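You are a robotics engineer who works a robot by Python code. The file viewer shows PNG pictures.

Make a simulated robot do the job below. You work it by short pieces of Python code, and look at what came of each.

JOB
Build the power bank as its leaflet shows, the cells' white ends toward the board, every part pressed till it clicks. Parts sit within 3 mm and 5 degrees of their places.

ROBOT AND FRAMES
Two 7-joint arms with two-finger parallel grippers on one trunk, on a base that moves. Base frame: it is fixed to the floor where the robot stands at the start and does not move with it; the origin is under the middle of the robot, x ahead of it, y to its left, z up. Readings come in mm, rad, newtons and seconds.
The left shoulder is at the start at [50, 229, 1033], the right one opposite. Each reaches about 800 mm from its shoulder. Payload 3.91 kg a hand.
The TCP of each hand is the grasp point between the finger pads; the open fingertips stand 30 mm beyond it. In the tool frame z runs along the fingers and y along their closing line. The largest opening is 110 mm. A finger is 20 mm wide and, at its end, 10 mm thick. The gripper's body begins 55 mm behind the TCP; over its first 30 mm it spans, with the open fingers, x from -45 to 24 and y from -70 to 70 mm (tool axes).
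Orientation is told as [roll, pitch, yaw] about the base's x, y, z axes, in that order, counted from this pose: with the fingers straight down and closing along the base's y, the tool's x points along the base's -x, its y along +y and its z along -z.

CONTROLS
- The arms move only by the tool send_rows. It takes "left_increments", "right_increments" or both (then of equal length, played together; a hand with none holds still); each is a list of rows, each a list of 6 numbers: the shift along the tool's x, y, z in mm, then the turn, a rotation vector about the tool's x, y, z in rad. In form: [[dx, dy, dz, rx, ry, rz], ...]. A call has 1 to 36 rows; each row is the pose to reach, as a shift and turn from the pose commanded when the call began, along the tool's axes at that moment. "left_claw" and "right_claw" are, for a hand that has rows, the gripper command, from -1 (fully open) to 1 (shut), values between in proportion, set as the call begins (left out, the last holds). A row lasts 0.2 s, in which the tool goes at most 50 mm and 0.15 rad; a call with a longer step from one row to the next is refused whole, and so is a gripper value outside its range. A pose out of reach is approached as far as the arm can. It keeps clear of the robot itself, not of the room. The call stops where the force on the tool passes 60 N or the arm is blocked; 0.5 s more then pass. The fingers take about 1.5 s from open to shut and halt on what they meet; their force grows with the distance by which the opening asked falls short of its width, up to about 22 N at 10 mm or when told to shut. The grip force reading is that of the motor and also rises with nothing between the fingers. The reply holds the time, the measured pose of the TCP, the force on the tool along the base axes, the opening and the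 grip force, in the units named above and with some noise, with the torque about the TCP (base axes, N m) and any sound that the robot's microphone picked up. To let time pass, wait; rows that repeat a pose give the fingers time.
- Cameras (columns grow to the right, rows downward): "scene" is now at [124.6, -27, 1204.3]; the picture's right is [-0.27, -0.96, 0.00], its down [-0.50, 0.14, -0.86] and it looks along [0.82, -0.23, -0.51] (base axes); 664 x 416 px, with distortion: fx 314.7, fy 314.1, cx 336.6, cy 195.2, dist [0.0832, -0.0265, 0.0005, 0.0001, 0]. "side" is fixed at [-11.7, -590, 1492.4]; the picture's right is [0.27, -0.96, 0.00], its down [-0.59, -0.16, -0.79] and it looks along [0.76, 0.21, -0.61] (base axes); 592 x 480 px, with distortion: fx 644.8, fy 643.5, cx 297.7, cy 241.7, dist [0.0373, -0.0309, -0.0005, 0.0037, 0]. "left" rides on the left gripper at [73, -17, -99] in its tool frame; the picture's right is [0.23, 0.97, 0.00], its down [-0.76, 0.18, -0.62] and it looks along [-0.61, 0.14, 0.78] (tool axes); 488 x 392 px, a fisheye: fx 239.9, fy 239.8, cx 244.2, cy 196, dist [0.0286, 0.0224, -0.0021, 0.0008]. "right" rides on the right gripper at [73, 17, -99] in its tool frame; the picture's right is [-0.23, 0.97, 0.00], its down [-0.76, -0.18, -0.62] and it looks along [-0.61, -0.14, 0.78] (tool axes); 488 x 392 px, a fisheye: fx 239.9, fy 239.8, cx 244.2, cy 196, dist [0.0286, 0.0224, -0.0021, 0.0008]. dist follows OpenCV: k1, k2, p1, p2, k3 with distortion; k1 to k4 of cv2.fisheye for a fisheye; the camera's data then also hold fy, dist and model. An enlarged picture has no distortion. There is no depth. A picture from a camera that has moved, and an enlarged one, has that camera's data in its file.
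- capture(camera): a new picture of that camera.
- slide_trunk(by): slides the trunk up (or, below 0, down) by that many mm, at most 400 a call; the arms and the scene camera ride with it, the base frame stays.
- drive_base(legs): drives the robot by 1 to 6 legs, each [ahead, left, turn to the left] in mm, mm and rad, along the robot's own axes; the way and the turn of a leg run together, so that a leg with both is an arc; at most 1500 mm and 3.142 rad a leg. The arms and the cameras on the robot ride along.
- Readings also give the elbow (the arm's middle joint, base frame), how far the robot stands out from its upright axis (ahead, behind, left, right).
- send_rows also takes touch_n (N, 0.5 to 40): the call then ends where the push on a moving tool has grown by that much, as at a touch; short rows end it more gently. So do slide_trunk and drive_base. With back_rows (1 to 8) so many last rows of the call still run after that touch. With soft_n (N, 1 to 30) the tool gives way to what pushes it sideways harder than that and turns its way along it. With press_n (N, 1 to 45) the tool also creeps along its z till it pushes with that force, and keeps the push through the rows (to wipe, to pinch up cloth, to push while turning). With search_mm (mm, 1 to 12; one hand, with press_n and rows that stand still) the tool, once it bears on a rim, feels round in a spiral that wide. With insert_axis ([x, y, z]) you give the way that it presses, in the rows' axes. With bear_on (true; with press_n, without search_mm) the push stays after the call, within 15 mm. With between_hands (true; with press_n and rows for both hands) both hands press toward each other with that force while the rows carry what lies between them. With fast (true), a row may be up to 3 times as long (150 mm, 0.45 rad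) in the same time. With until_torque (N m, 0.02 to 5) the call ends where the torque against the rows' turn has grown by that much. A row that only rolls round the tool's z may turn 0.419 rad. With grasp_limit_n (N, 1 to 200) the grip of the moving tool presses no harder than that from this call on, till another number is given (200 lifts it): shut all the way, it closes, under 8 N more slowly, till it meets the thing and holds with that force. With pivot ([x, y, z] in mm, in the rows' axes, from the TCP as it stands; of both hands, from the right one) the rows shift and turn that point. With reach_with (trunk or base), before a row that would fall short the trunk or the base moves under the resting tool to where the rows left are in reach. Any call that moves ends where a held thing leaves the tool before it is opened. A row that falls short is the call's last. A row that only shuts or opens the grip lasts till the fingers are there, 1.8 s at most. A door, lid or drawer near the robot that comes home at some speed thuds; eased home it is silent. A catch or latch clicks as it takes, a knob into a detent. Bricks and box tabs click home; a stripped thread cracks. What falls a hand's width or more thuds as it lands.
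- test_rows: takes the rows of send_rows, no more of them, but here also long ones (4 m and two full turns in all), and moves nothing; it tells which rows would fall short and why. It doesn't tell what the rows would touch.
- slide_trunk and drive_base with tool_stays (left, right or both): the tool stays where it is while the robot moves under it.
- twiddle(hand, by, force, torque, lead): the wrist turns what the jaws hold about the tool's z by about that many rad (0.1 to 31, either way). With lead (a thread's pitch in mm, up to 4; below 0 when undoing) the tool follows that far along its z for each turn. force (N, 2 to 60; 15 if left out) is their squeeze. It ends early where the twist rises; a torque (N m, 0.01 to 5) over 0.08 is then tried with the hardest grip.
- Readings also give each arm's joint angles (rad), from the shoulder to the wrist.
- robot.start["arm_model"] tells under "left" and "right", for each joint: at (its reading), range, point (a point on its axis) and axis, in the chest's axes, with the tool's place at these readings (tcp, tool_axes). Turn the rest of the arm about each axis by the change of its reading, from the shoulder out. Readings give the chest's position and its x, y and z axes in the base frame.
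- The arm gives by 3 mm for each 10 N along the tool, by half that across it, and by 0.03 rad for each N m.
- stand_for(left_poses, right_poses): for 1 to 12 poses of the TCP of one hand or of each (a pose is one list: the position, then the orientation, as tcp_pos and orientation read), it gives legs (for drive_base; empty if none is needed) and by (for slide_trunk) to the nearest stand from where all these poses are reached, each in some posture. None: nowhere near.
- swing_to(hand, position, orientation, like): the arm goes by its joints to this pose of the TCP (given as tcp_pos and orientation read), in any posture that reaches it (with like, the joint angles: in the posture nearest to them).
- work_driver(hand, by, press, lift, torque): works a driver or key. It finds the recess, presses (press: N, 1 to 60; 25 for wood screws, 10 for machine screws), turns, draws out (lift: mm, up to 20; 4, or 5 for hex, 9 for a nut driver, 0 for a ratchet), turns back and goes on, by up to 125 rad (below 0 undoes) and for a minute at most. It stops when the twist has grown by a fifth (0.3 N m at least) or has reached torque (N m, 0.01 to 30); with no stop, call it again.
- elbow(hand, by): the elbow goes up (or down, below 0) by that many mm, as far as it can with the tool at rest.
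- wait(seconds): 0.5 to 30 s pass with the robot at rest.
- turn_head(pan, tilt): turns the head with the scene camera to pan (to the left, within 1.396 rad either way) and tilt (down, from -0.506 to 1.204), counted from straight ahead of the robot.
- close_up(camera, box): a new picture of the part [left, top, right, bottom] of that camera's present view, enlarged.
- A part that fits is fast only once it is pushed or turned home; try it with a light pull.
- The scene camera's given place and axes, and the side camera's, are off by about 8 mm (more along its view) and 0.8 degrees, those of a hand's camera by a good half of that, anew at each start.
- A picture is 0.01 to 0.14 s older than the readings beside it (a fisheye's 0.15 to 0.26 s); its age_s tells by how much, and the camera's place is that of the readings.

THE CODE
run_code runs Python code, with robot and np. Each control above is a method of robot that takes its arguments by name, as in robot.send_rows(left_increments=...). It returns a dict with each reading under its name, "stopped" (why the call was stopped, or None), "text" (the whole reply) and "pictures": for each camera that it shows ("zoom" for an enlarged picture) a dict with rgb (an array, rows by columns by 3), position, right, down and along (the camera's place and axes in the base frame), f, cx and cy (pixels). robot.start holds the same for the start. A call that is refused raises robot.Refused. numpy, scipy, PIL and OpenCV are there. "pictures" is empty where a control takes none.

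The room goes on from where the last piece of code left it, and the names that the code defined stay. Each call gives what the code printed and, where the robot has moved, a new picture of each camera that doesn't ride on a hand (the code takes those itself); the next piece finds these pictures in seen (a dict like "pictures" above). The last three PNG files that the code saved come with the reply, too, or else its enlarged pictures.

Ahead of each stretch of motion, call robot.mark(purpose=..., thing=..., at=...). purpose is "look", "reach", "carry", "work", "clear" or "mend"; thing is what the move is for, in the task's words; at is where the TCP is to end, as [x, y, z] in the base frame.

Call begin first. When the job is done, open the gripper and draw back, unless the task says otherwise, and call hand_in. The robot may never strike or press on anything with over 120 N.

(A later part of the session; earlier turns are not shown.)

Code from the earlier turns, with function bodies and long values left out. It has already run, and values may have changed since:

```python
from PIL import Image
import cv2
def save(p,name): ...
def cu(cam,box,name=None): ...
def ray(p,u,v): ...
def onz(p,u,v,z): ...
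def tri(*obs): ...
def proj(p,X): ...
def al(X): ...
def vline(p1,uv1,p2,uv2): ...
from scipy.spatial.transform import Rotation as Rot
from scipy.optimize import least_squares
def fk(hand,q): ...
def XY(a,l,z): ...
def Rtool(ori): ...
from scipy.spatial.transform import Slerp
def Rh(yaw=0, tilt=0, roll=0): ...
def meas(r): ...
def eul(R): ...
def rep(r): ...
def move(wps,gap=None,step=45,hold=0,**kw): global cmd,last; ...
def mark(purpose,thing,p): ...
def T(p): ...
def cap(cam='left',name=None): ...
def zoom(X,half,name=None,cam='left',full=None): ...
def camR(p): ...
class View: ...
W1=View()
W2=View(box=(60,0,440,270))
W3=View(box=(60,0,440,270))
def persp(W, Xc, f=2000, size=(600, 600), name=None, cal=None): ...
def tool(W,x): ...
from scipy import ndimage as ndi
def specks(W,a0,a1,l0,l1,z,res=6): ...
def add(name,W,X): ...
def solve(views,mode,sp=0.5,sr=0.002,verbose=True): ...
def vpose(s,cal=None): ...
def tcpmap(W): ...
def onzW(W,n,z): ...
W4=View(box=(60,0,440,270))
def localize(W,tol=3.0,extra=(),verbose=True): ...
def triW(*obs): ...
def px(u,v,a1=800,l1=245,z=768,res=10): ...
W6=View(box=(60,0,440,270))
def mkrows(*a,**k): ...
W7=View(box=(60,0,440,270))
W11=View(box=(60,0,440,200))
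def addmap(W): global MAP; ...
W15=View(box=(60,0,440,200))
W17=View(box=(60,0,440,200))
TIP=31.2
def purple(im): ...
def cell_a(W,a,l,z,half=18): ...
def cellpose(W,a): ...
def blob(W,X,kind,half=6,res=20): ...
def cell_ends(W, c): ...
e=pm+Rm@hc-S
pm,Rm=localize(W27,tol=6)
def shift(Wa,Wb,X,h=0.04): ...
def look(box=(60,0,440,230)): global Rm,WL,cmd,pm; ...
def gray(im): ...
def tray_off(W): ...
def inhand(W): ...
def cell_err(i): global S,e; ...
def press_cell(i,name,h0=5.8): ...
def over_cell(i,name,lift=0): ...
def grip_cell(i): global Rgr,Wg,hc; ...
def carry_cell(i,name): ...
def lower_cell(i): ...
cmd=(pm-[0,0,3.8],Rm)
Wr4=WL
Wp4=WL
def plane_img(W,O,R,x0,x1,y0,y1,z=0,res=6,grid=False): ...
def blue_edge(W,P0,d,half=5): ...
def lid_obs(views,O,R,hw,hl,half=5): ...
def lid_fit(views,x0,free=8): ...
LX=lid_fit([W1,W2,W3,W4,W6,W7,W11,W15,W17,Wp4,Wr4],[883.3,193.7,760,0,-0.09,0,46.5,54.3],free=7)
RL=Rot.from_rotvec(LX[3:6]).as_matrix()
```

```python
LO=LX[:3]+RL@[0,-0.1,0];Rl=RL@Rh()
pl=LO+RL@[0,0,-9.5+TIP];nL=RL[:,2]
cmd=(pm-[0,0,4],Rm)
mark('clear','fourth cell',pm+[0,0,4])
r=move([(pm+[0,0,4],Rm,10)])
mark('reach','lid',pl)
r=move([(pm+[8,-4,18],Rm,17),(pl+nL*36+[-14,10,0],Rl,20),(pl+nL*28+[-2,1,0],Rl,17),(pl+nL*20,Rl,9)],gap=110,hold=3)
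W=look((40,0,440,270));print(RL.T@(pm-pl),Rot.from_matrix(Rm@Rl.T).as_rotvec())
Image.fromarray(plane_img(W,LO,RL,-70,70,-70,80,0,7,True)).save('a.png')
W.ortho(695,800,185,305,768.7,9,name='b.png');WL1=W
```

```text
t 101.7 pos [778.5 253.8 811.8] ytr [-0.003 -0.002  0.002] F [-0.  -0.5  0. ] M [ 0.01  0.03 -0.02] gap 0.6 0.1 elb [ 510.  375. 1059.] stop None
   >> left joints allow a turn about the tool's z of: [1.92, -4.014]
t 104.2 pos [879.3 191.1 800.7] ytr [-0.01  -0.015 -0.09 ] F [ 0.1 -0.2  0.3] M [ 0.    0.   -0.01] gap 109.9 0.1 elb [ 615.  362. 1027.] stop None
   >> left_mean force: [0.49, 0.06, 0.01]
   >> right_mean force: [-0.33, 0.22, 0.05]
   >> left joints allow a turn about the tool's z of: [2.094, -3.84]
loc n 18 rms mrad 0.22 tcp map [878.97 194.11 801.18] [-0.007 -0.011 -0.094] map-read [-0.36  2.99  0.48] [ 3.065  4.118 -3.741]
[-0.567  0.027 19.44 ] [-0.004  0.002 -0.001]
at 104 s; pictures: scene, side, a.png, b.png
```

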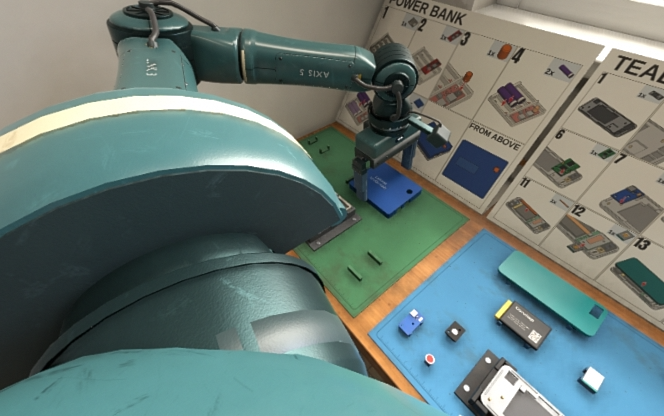

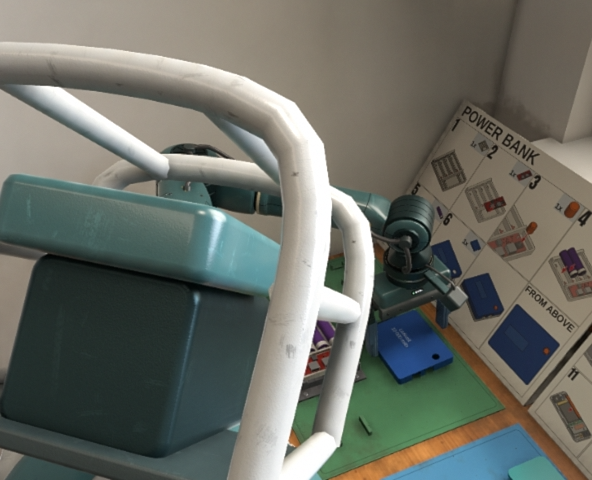

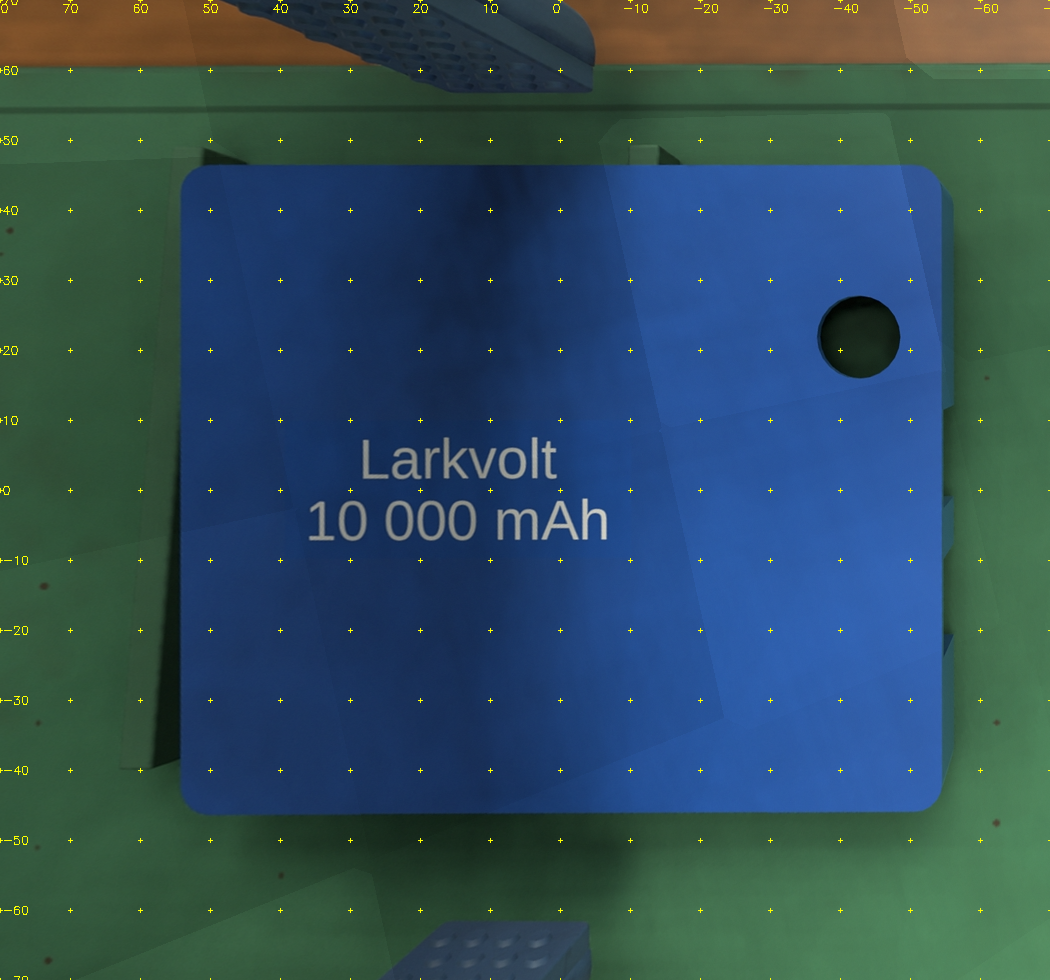

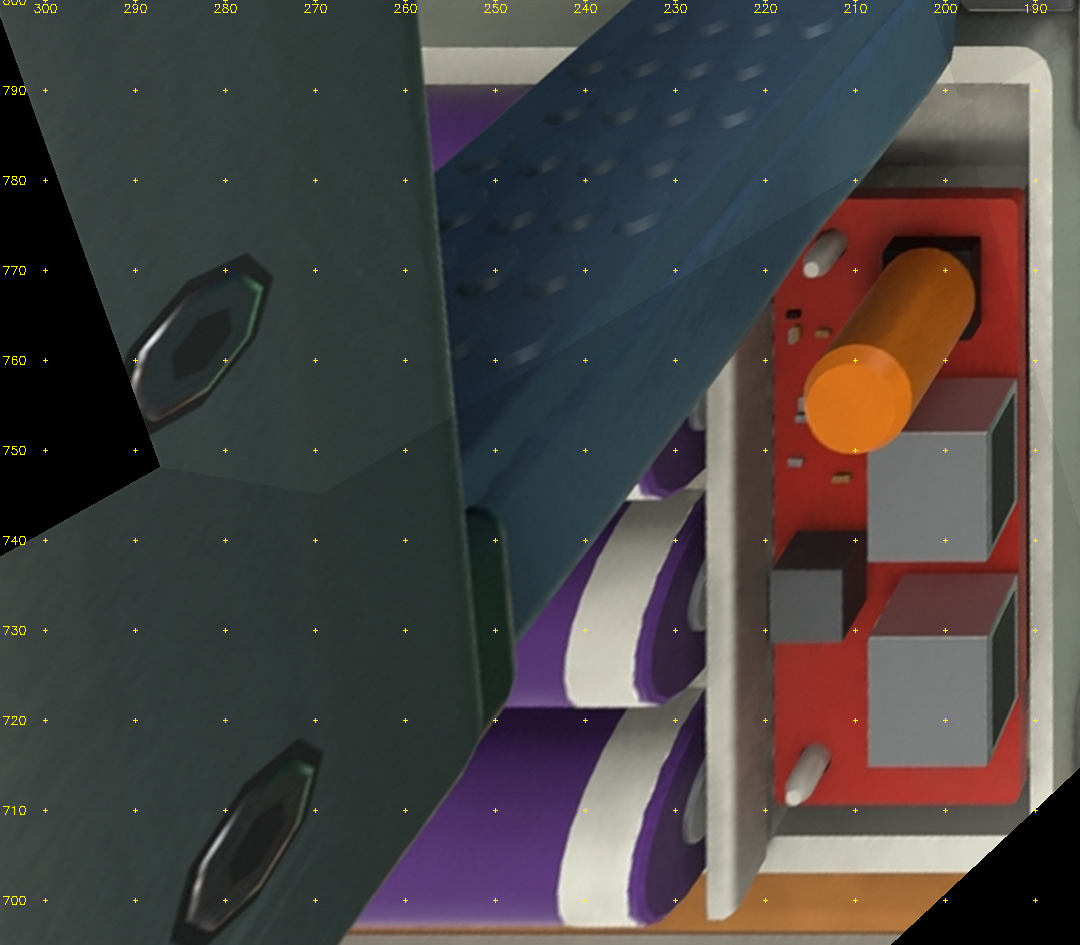

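```python
addmap(WL1)
LX=lid_fit([W1,W2,W3,W4,W6,W11,W17,Wp4,WL1,WL1,WL1],np.r_[LO,LX[3:7],54.4],free=7)
LO=LX[:3].copy();RL=Rot.from_rotvec(LX[3:6]).as_matrix();nL=RL[:,2];pl=LO+RL@[0,0,-9.5+TIP]
r=move([(pl,Rm,7)],gap=104,hold=2)
W=look();print(RL.T@(pm-pl))
assert abs((RL.T@(pm-pl))[0])<1.3
r=move([cmd],gap=0,grasp_limit_n=20,hold=2)
Wg=look((40,0,440,270));print(RL.T@(pm-pl))
Image.fromarray(plane_img(Wg,LO,RL,-70,70,-70,80,0,7,True)).save('a.png')
```

```text
n 248 [73, 54, 121, 0] med 0.042 [883.654 193.81  759.897  -0.001  -0.095  -0.004  46.479  54.4  ]
t 105.3 pos [881.9 191.6 781.4] ytr [-0.01  -0.015 -0.09 ] F [-0.2  0.1 -0.1] M [0.02 0.01 0.  ] gap 104.1 0.0 elb [ 621.  362. 1020.] stop None
   >> left_mean force: [-0.17, 0.28, -0.7]
   >> right_mean force: [0.3, 0.11, 0.17]
   >> left joints allow a turn about the tool's z of: [2.094, -3.84]
loc n 13 rms mrad 0.18 tcp map [882.1  193.76 780.92] [-0.008 -0.011 -0.096] map-read [ 0.19  2.15 -0.48] [ 2.156  4.201 -6.232]
[ 0.434 -0.069 -0.625]
t 106.5 pos [881.9 191.6 781.4] ytr [-0.01  -0.015 -0.09 ] F [-0.2  0.3  0.3] M [-0.02 -0.04  0.01] gap 93.5 22.2 elb [ 621.  362. 1018.] stop None
   >> left_mean force: [-0.22, -0.03, 0.0]
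   >> right_mean force: [0.14, -0.21, 0.36]
   >> left joints allow a turn about the tool's z of: [2.094, -3.84]
loc n 13 rms mrad 0.2 tcp map [881.6  193.85 780.7 ] [-0.007 -0.011 -0.095] map-read [-0.31  2.25 -0.7 ] [ 2.648  4.466 -4.952]
[-0.083  0.023 -0.801]
at 107 s; pictures: scene, side, a.png
```

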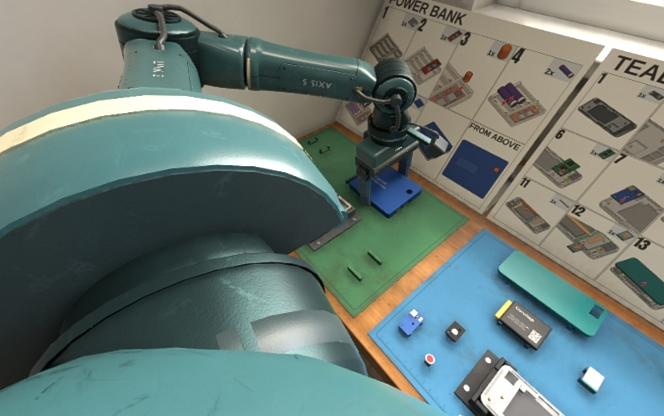

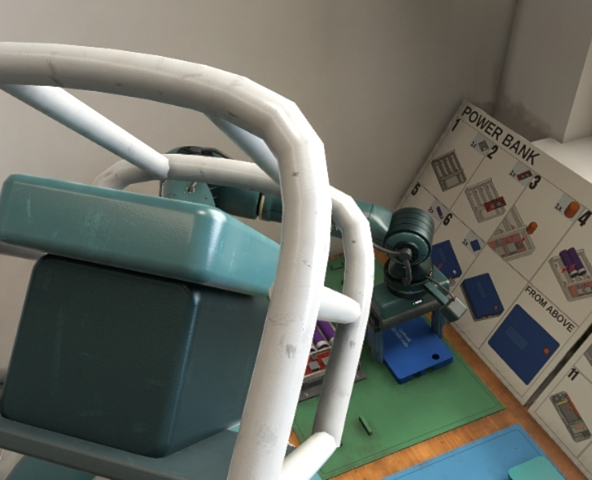

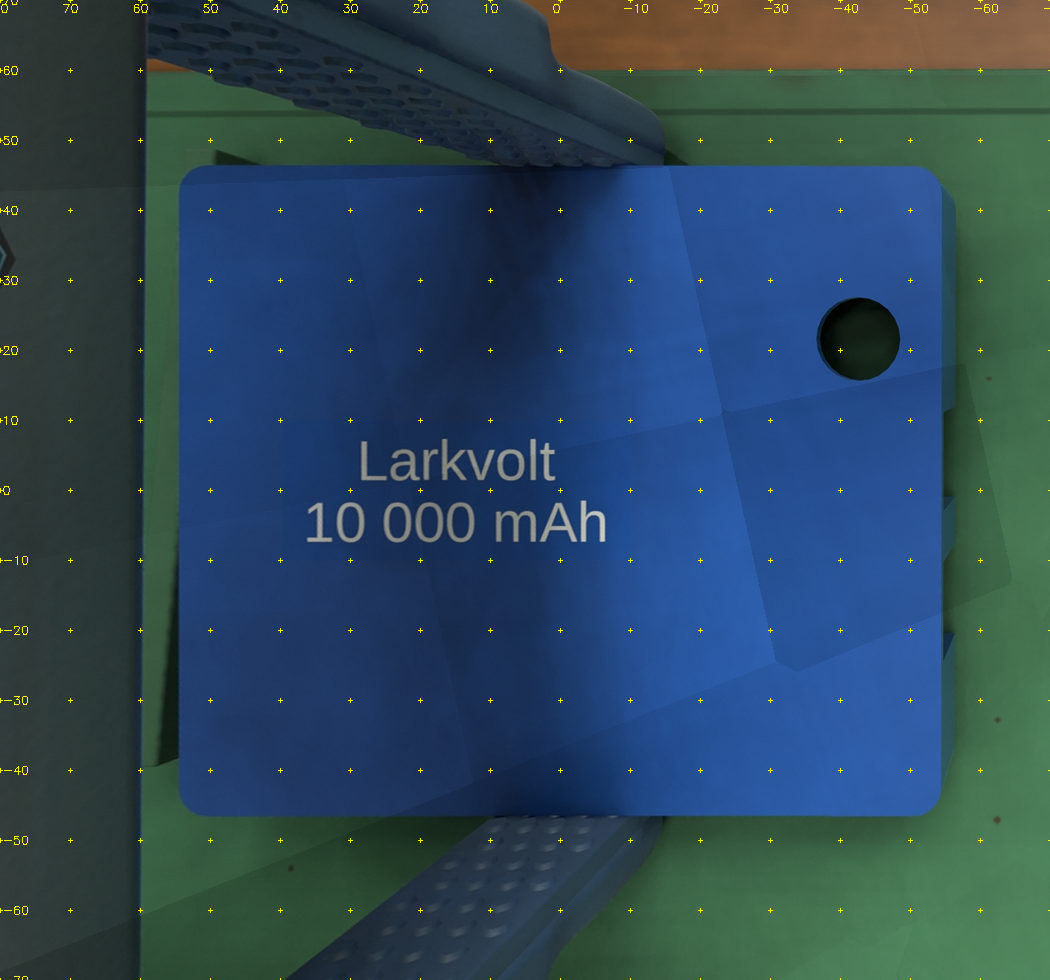

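```python
def lid_xy(W,O,R):
    ob=lid_obs([W],O,R,46.48,54.4,3)
    P_=[]
    for _,ax,sg,n in ob:
        o,d=W.rayn(n);o=R.T@(o-O);d=R.T@d;P_.append((ax,sg,o-d*o[2]/d[2]))
    def res(y): return [(Rot.from_euler('z',-y[2]).apply(p-[y[0],y[1],0]))[ax]-sg*(46.48+y[3],54.4)[ax] for ax,sg,p in P_]
    s=least_squares(res,np.zeros(4),loss='cauchy',f_scale=0.1);print('lid xy',len(ob),s.x,np.median(abs(s.fun)));return s.x
y=lid_xy(Wg,LO,RL)
LO2=LO+RL@[y[0],y[1],0];RL2=RL@Rot.from_euler('z',y[2]).as_matrix()
hl=Rm.T@(LO2-pm);RLh=Rm.T@RL2
LS=np.array([746.55+0.1,243.8-0.16,780.3]);Rg=RLh.T
Rmid=Slerp([0,1],Rot.from_matrix([Rm,Rg]))(0.5).as_matrix()
mark('carry','lid',LS-Rg@hl)
cs=[(LO2+nL*6,Rm,6),(LO2+nL*18,Rm,12),(LO2+[-14,5,42],Rmid,28),(LO2+[-42,15,54],Rg,33),(LS+[18,-7,28],Rg,30),(LS+[1,-1,24],Rg,19),(LS+[0,-0.5,13],Rg,6)]
r=move([(c-R@hl,R,s) for c,R,s in cs],hold=3)
def lid_err():
    global e
    W=look((40,0,440,270));O=pm+Rm@hl;R=Rm@RLh;e=O-LS
    print('err',e,'rot',Rot.from_matrix(R).as_rotvec()*1000,'inhand',shift(Wg,W,LO2+RL2@[0,14,0],0.06),shift(Wg,W,LO2+RL2@[-4,-3,0],0.06))
    Image.fromarray(plane_img(W,O,R,-70,70,-80,70,0,7,True)).save('a.png')
lid_err()
```

```text
lid xy 28 [-0.046  0.182 -0.001  0.029] 0.027529211973217116
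t 109.4 pos [746.4 239.8 814.9] ytr [-0.004 -0.01   0.002] F [ 0.2 -1.3 -0.2] M [0.01 0.01 0.03] gap 93.5 21.7 elb [ 484.  370. 1066.] stop None
   >> left_mean force: [0.16, 0.2, -0.53]
   >> right_mean force: [-0.09, 0.21, 0.03]
   >> left joints allow a turn about the tool's z of: [1.92, -4.014]
loc n 10 rms mrad 0.13 tcp map [747.31 242.71 815.19] [ 0.    -0.007  0.001] map-read [0.95 2.86 0.29] [ 3.861  2.776 -1.445]
err [ 0.676 -0.709 13.987] rot [3.096 0.961 1.794] inhand (array([0., 0.]), 0.96) (array([0., 0.]), 1.0)
at 109 s; pictures: scene, side, a.png
```

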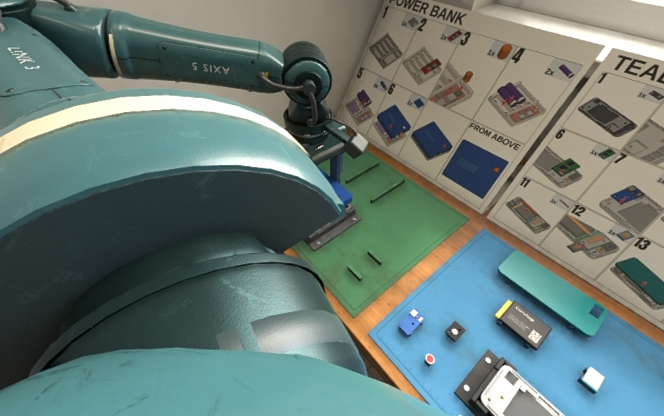

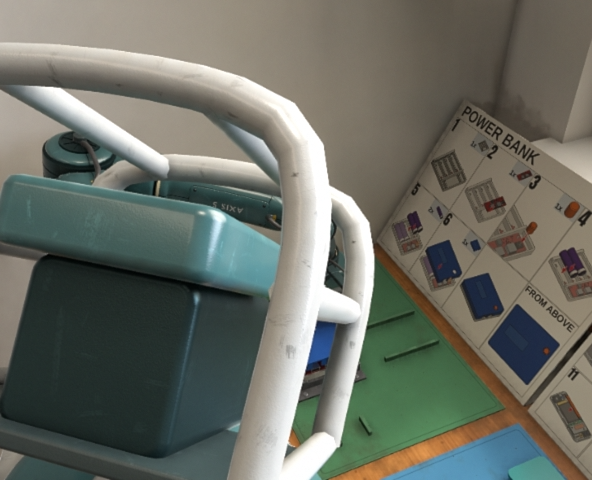

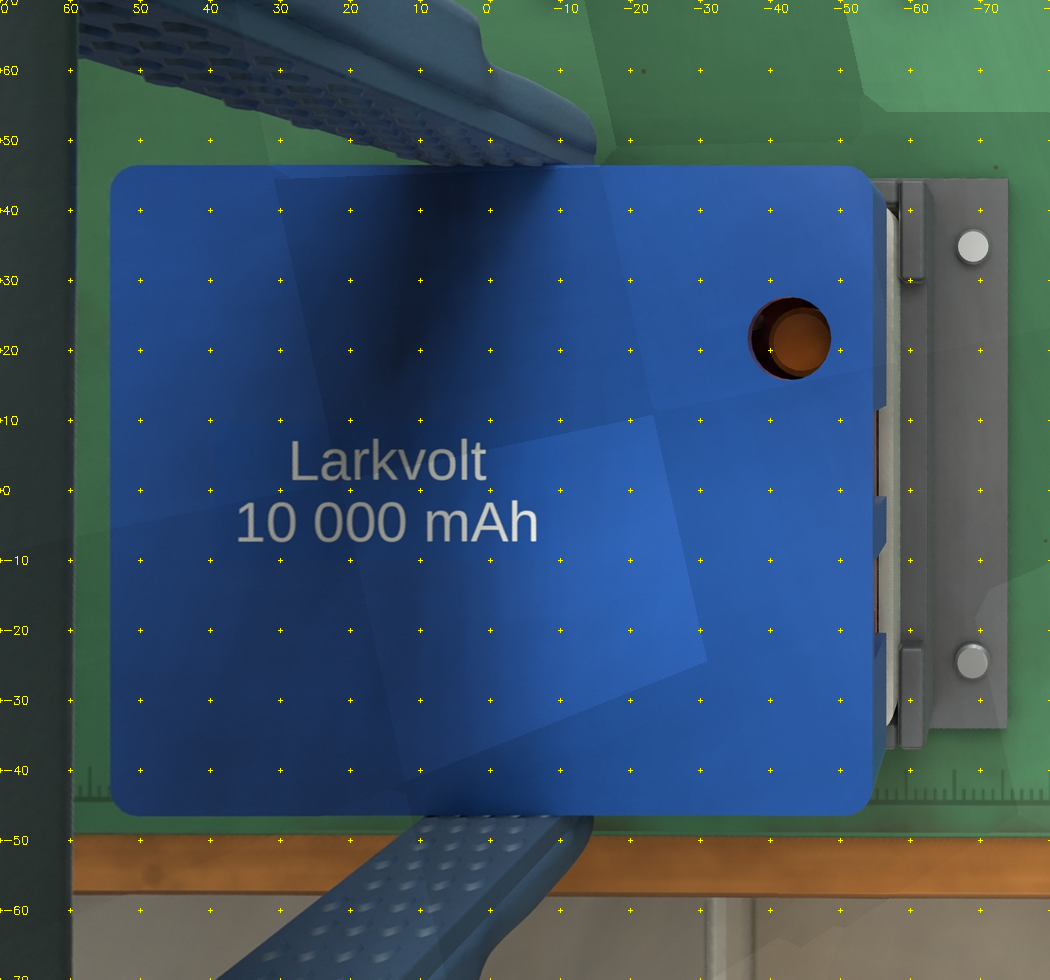

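```python
r=move([(pm-e*[0.6,0.7,1]+[0,0,7.6],Rm,2.3)],hold=3)
lid_err()
```

```text
t 110.7 pos [745.1 240.4 809.7] ytr [-0.004 -0.01   0.002] F [0.4 1.1 0.3] M [ 0.    0.   -0.02] gap 93.5 21.8 elb [ 482.  370. 1066.] stop None
   >> left_mean force: [0.32, 0.4, -0.48]
   >> right_mean force: [0.42, 0.11, -0.07]
   >> left joints allow a turn about the tool's z of: [1.92, -4.014]
loc n 10 rms mrad 0.12 tcp map [746.28 242.81 808.99] [-0.    -0.008  0.   ] map-read [ 1.18  2.46 -0.71] [ 3.418  2.498 -1.745]
err [-0.347 -0.608  7.787] rot [2.819 0.66  1.353] inhand (array([0., 0.]), 0.97) (array([0., 0.]), 1.0)
at 111 s; pictures: scene, side, a.png
```

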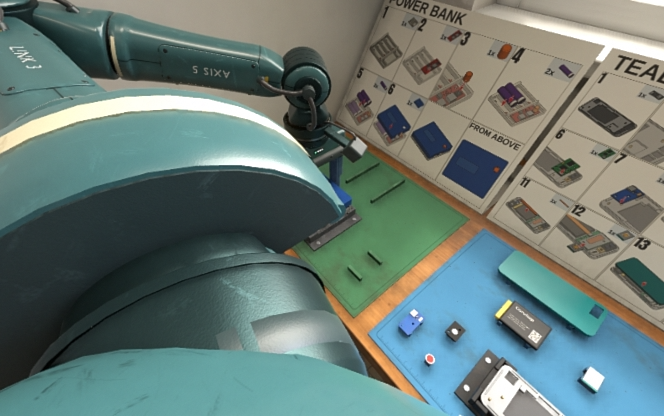

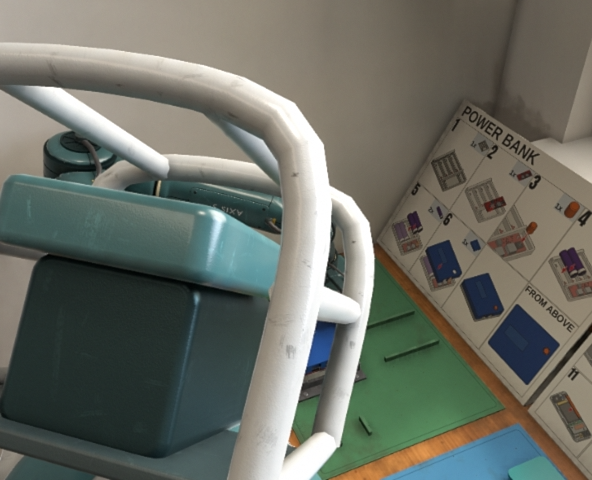

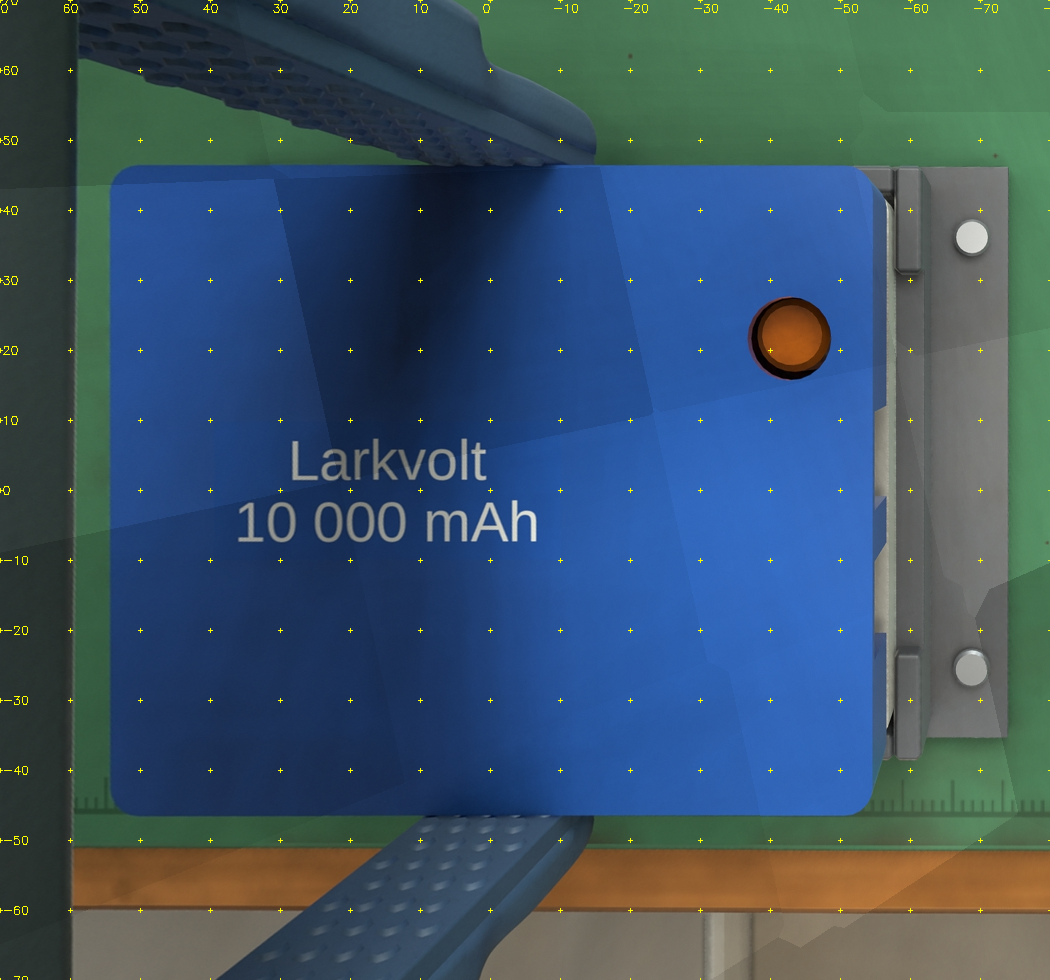

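```python
mark('work','lid',pm-e)
r=move([(pm+[0.15,0.7,-0.7],Rm,1.2),(pm+[0.15,0.7,-9],Rm,1.1)],touch_n=5)
lid_err()
```

```text
t 112.7 pos [745.7 242.6 801.3] ytr [-0.004 -0.011  0.002] F [-0.7  0.1  3.1] M [-0.1   0.08 -0.01] gap 93.5 21.9 elb [ 484.  373. 1066.] stop None
   >> left joints allow a turn about the tool's z of: [1.92, -4.014]
loc n 7 rms mrad 0.08 tcp map [747.29 243.96 802.88] [-0.001 -0.008 -0.   ] map-read [1.56 1.41 1.58] [ 3.108  3.13  -2.176]
err [0.671 0.527 1.68 ] rot [2.45  0.229 1.047] inhand (array([0., 0.]), 0.99) (array([0., 0.]), 1.0)
at 113 s; pictures: scene, side, a.png
```

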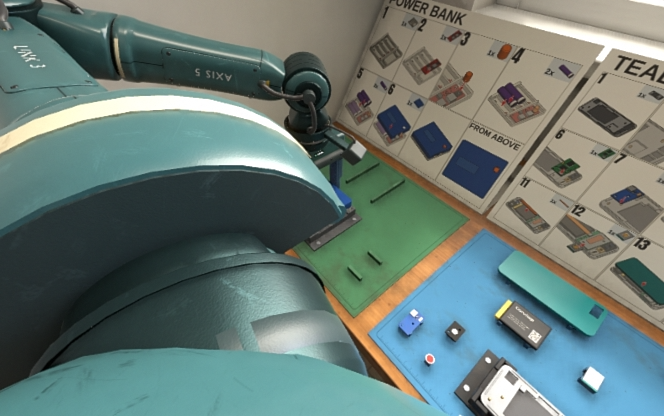

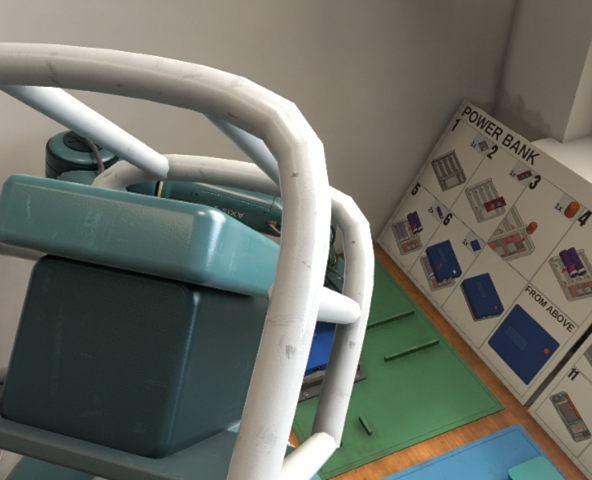

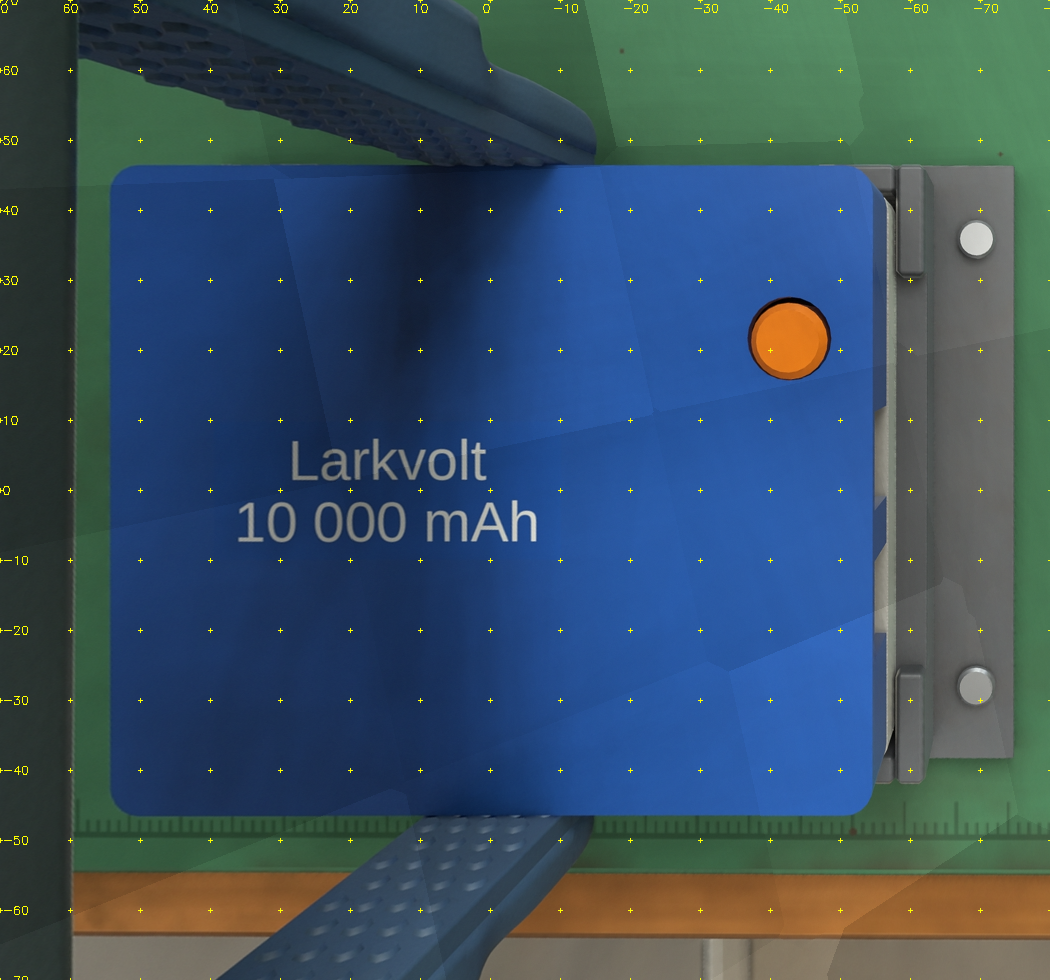

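```python
r=move([(pm+[-0.3,-0.2,-1],Rm,1.2),(pm+[-0.3,-0.2,-7],Rm,1.0)],touch_n=18)
lid_err()
```

```text
t 114.3 pos [746.5 241.9 800.1] ytr [-0.004 -0.011  0.004] F [-0.9  1.5 18.3] M [-0.15  0.23 -0.07] gap 93.5 22.2 elb [ 489.  370. 1066.] stop None
   >> left joints allow a turn about the tool's z of: [1.92, -4.014]
   >> heard: snap
loc n 10 rms mrad 0.45 tcp map [746.9  243.94 801.05] [-0.001 -0.012 -0.   ] map-read [0.4  2.02 0.95] [ 2.684 -0.934 -4.295]
err [ 0.288  0.423 -0.146] rot [-1.614  0.115  0.624] inhand (array([0., 0.]), 0.97) (array([0., 0.]), 0.99)
at 114 s; pictures: scene, side, a.png
```

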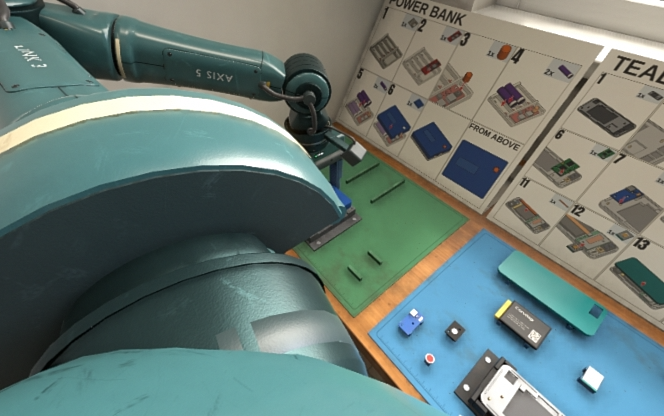

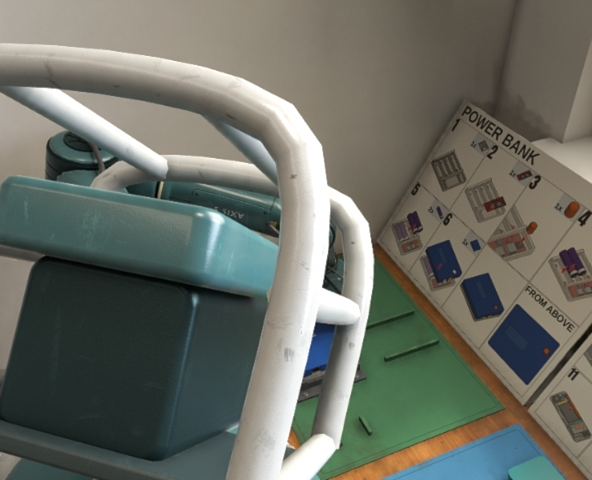

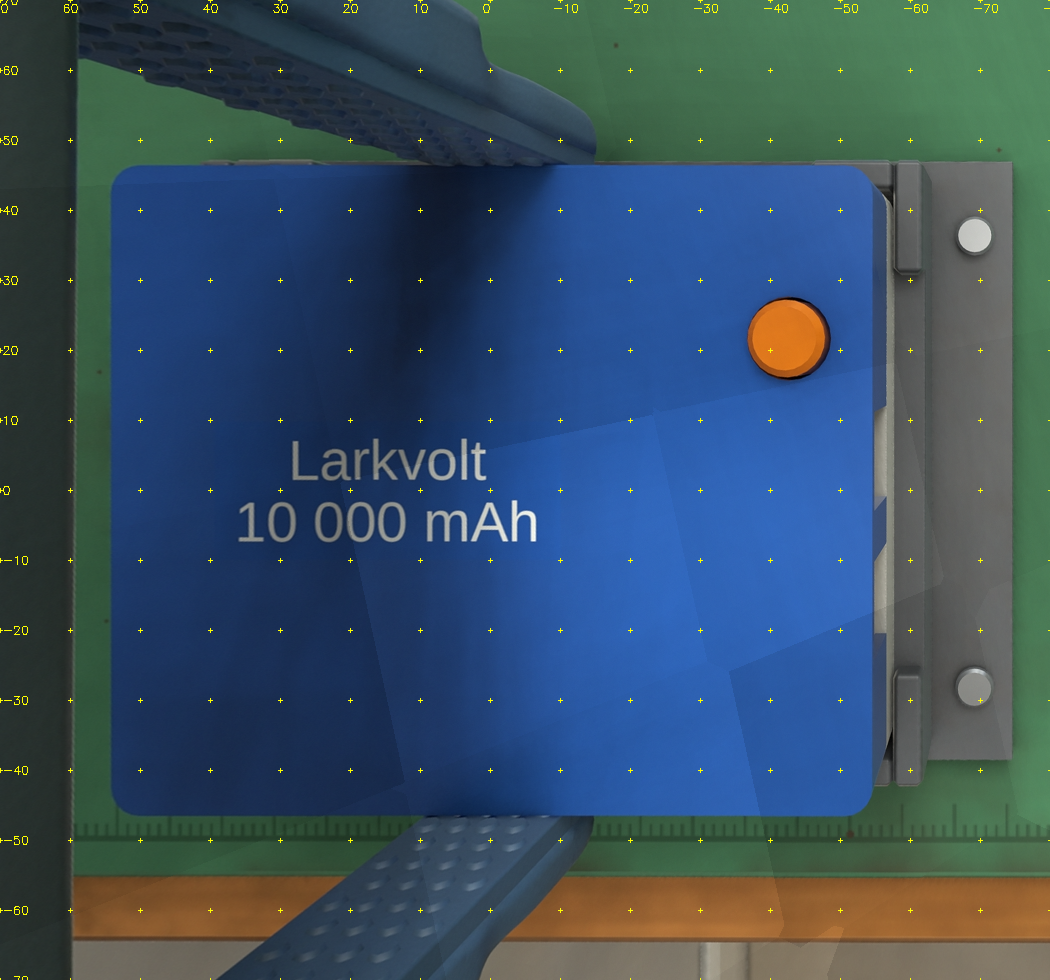

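```python
Wseat=WL
mark('work','lid',pm+[0,0,1])
r=move([(pm+[0,0,8.0],Rm,2.8)],hold=3)
lid_err();print('button',shift(Wseat,WL,np.array([768.3,201.5,782.8]),0.05))
Image.fromarray(np.hstack([zoom([746,190,768],30,cam='scene')['rgb']])).resize((1328,830),Image.LANCZOS).save('b.png')
```

```text
t 115.6 pos [746.4 241.9 800.3] ytr [-0.004 -0.011  0.004] F [1.5 0.4 0.6] M [-0.06  0.02 -0.01] gap 93.5 21.9 elb [ 484.  372. 1067.] stop None
   >> left_mean force: [0.68, 0.05, 0.06]
   >> right_mean force: [-0.08, -0.15, -0.13]
   >> left joints allow a turn about the tool's z of: [1.92, -4.014]
loc n 11 rms mrad 0.44 tcp map [746.82 243.88 801.13] [-0.001 -0.011 -0.   ] map-read [0.46 1.97 0.83] [ 3.071 -0.452 -4.353]
err [ 0.209  0.376 -0.066] rot [-1.132  0.056  1.012] inhand (array([0., 0.]), 0.99) (array([0., 0.]), 0.98)
button (array([0., 0.]), 0.98)
at 116 s; pictures: scene, side, a.png, b.png
```

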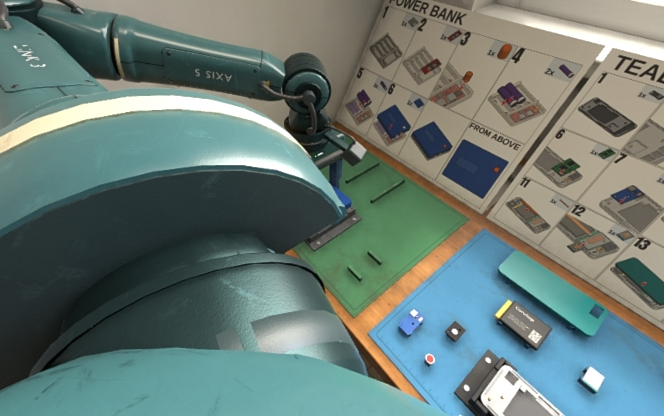

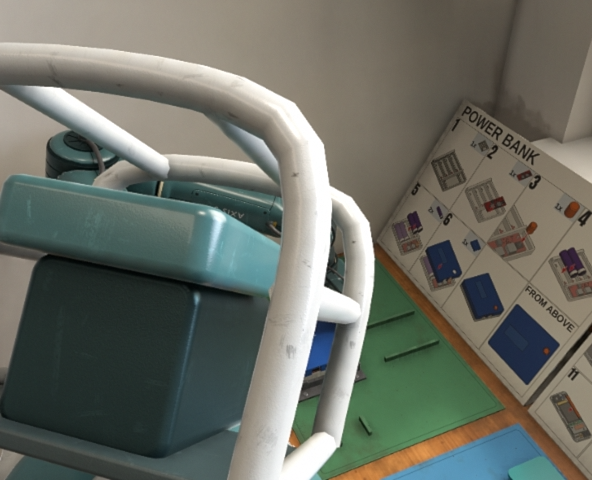

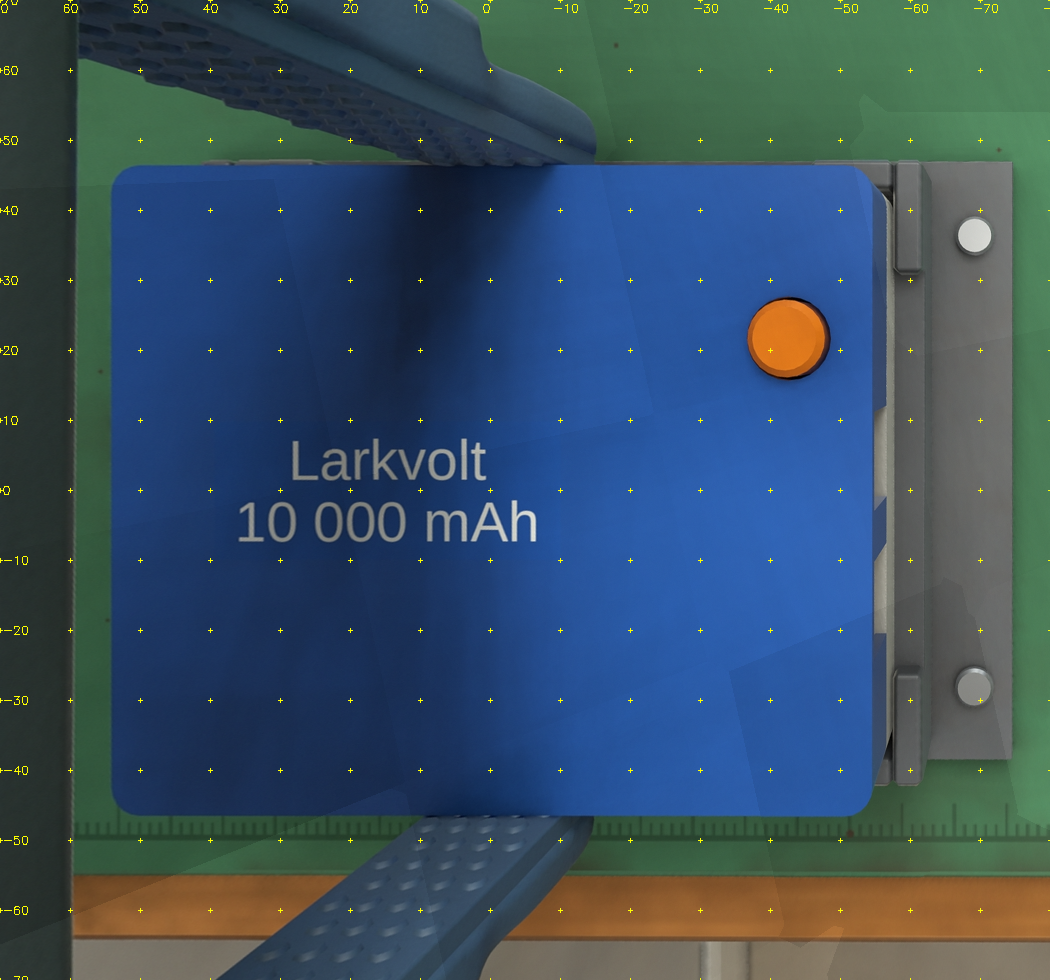

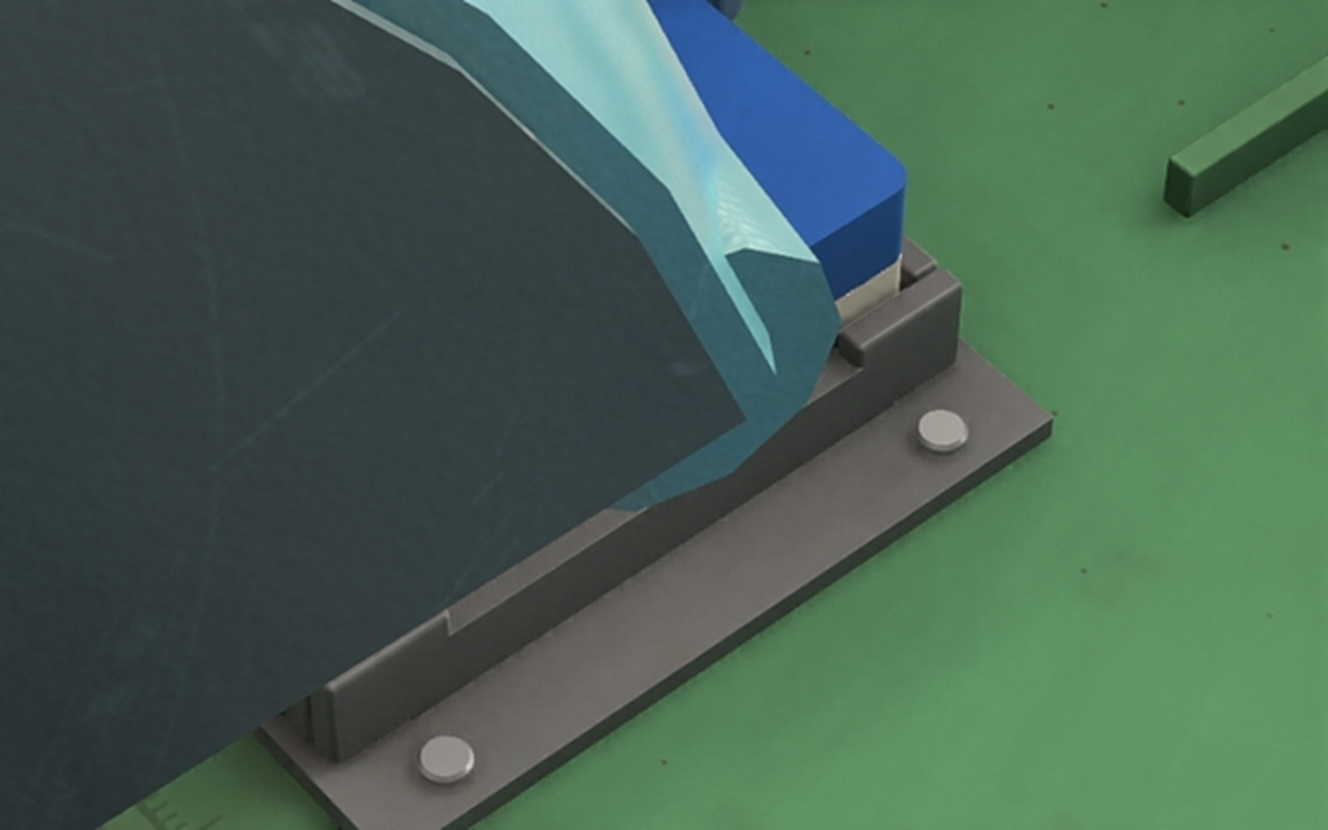

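```python
r=move([(pm+[0,0,1.6],Rm,2.8)],hold=3)
lid_err();print('button',shift(Wseat,WL,np.array([768.3,201.5,782.8]),0.05))
Image.fromarray(np.hstack([zoom([746,190,768],30,cam='scene')['rgb']])).resize((1328,830),Image.LANCZOS).save('b.png')
```

```text
t 116.5 pos [744.7 241.  802.6] ytr [-0.004 -0.01   0.002] F [ 0.1 -0.2 -2.1] M [-0.02  0.02 -0.01] gap 93.5 21.6 elb [ 485.  372. 1068.] stop None
   >> left_mean force: [0.21, -0.17, -2.32]
   >> right_mean force: [0.13, 0.06, -0.03]
   >> left joints allow a turn about the tool's z of: [1.92, -4.014]
loc n 9 rms mrad 0.11 tcp map [746.8  243.79 802.51] [-0.    -0.008  0.001] map-read [ 2.06  2.76 -0.09] [ 3.751  2.252 -1.484]
err [0.172 0.362 1.314] rot [2.572 0.922 1.683] inhand (array([0., 0.]), 0.97) (array([0., 0.]), 0.98)
button (array([0., 0.]), 0.98)
at 117 s; pictures: scene, side, a.png, b.png
```

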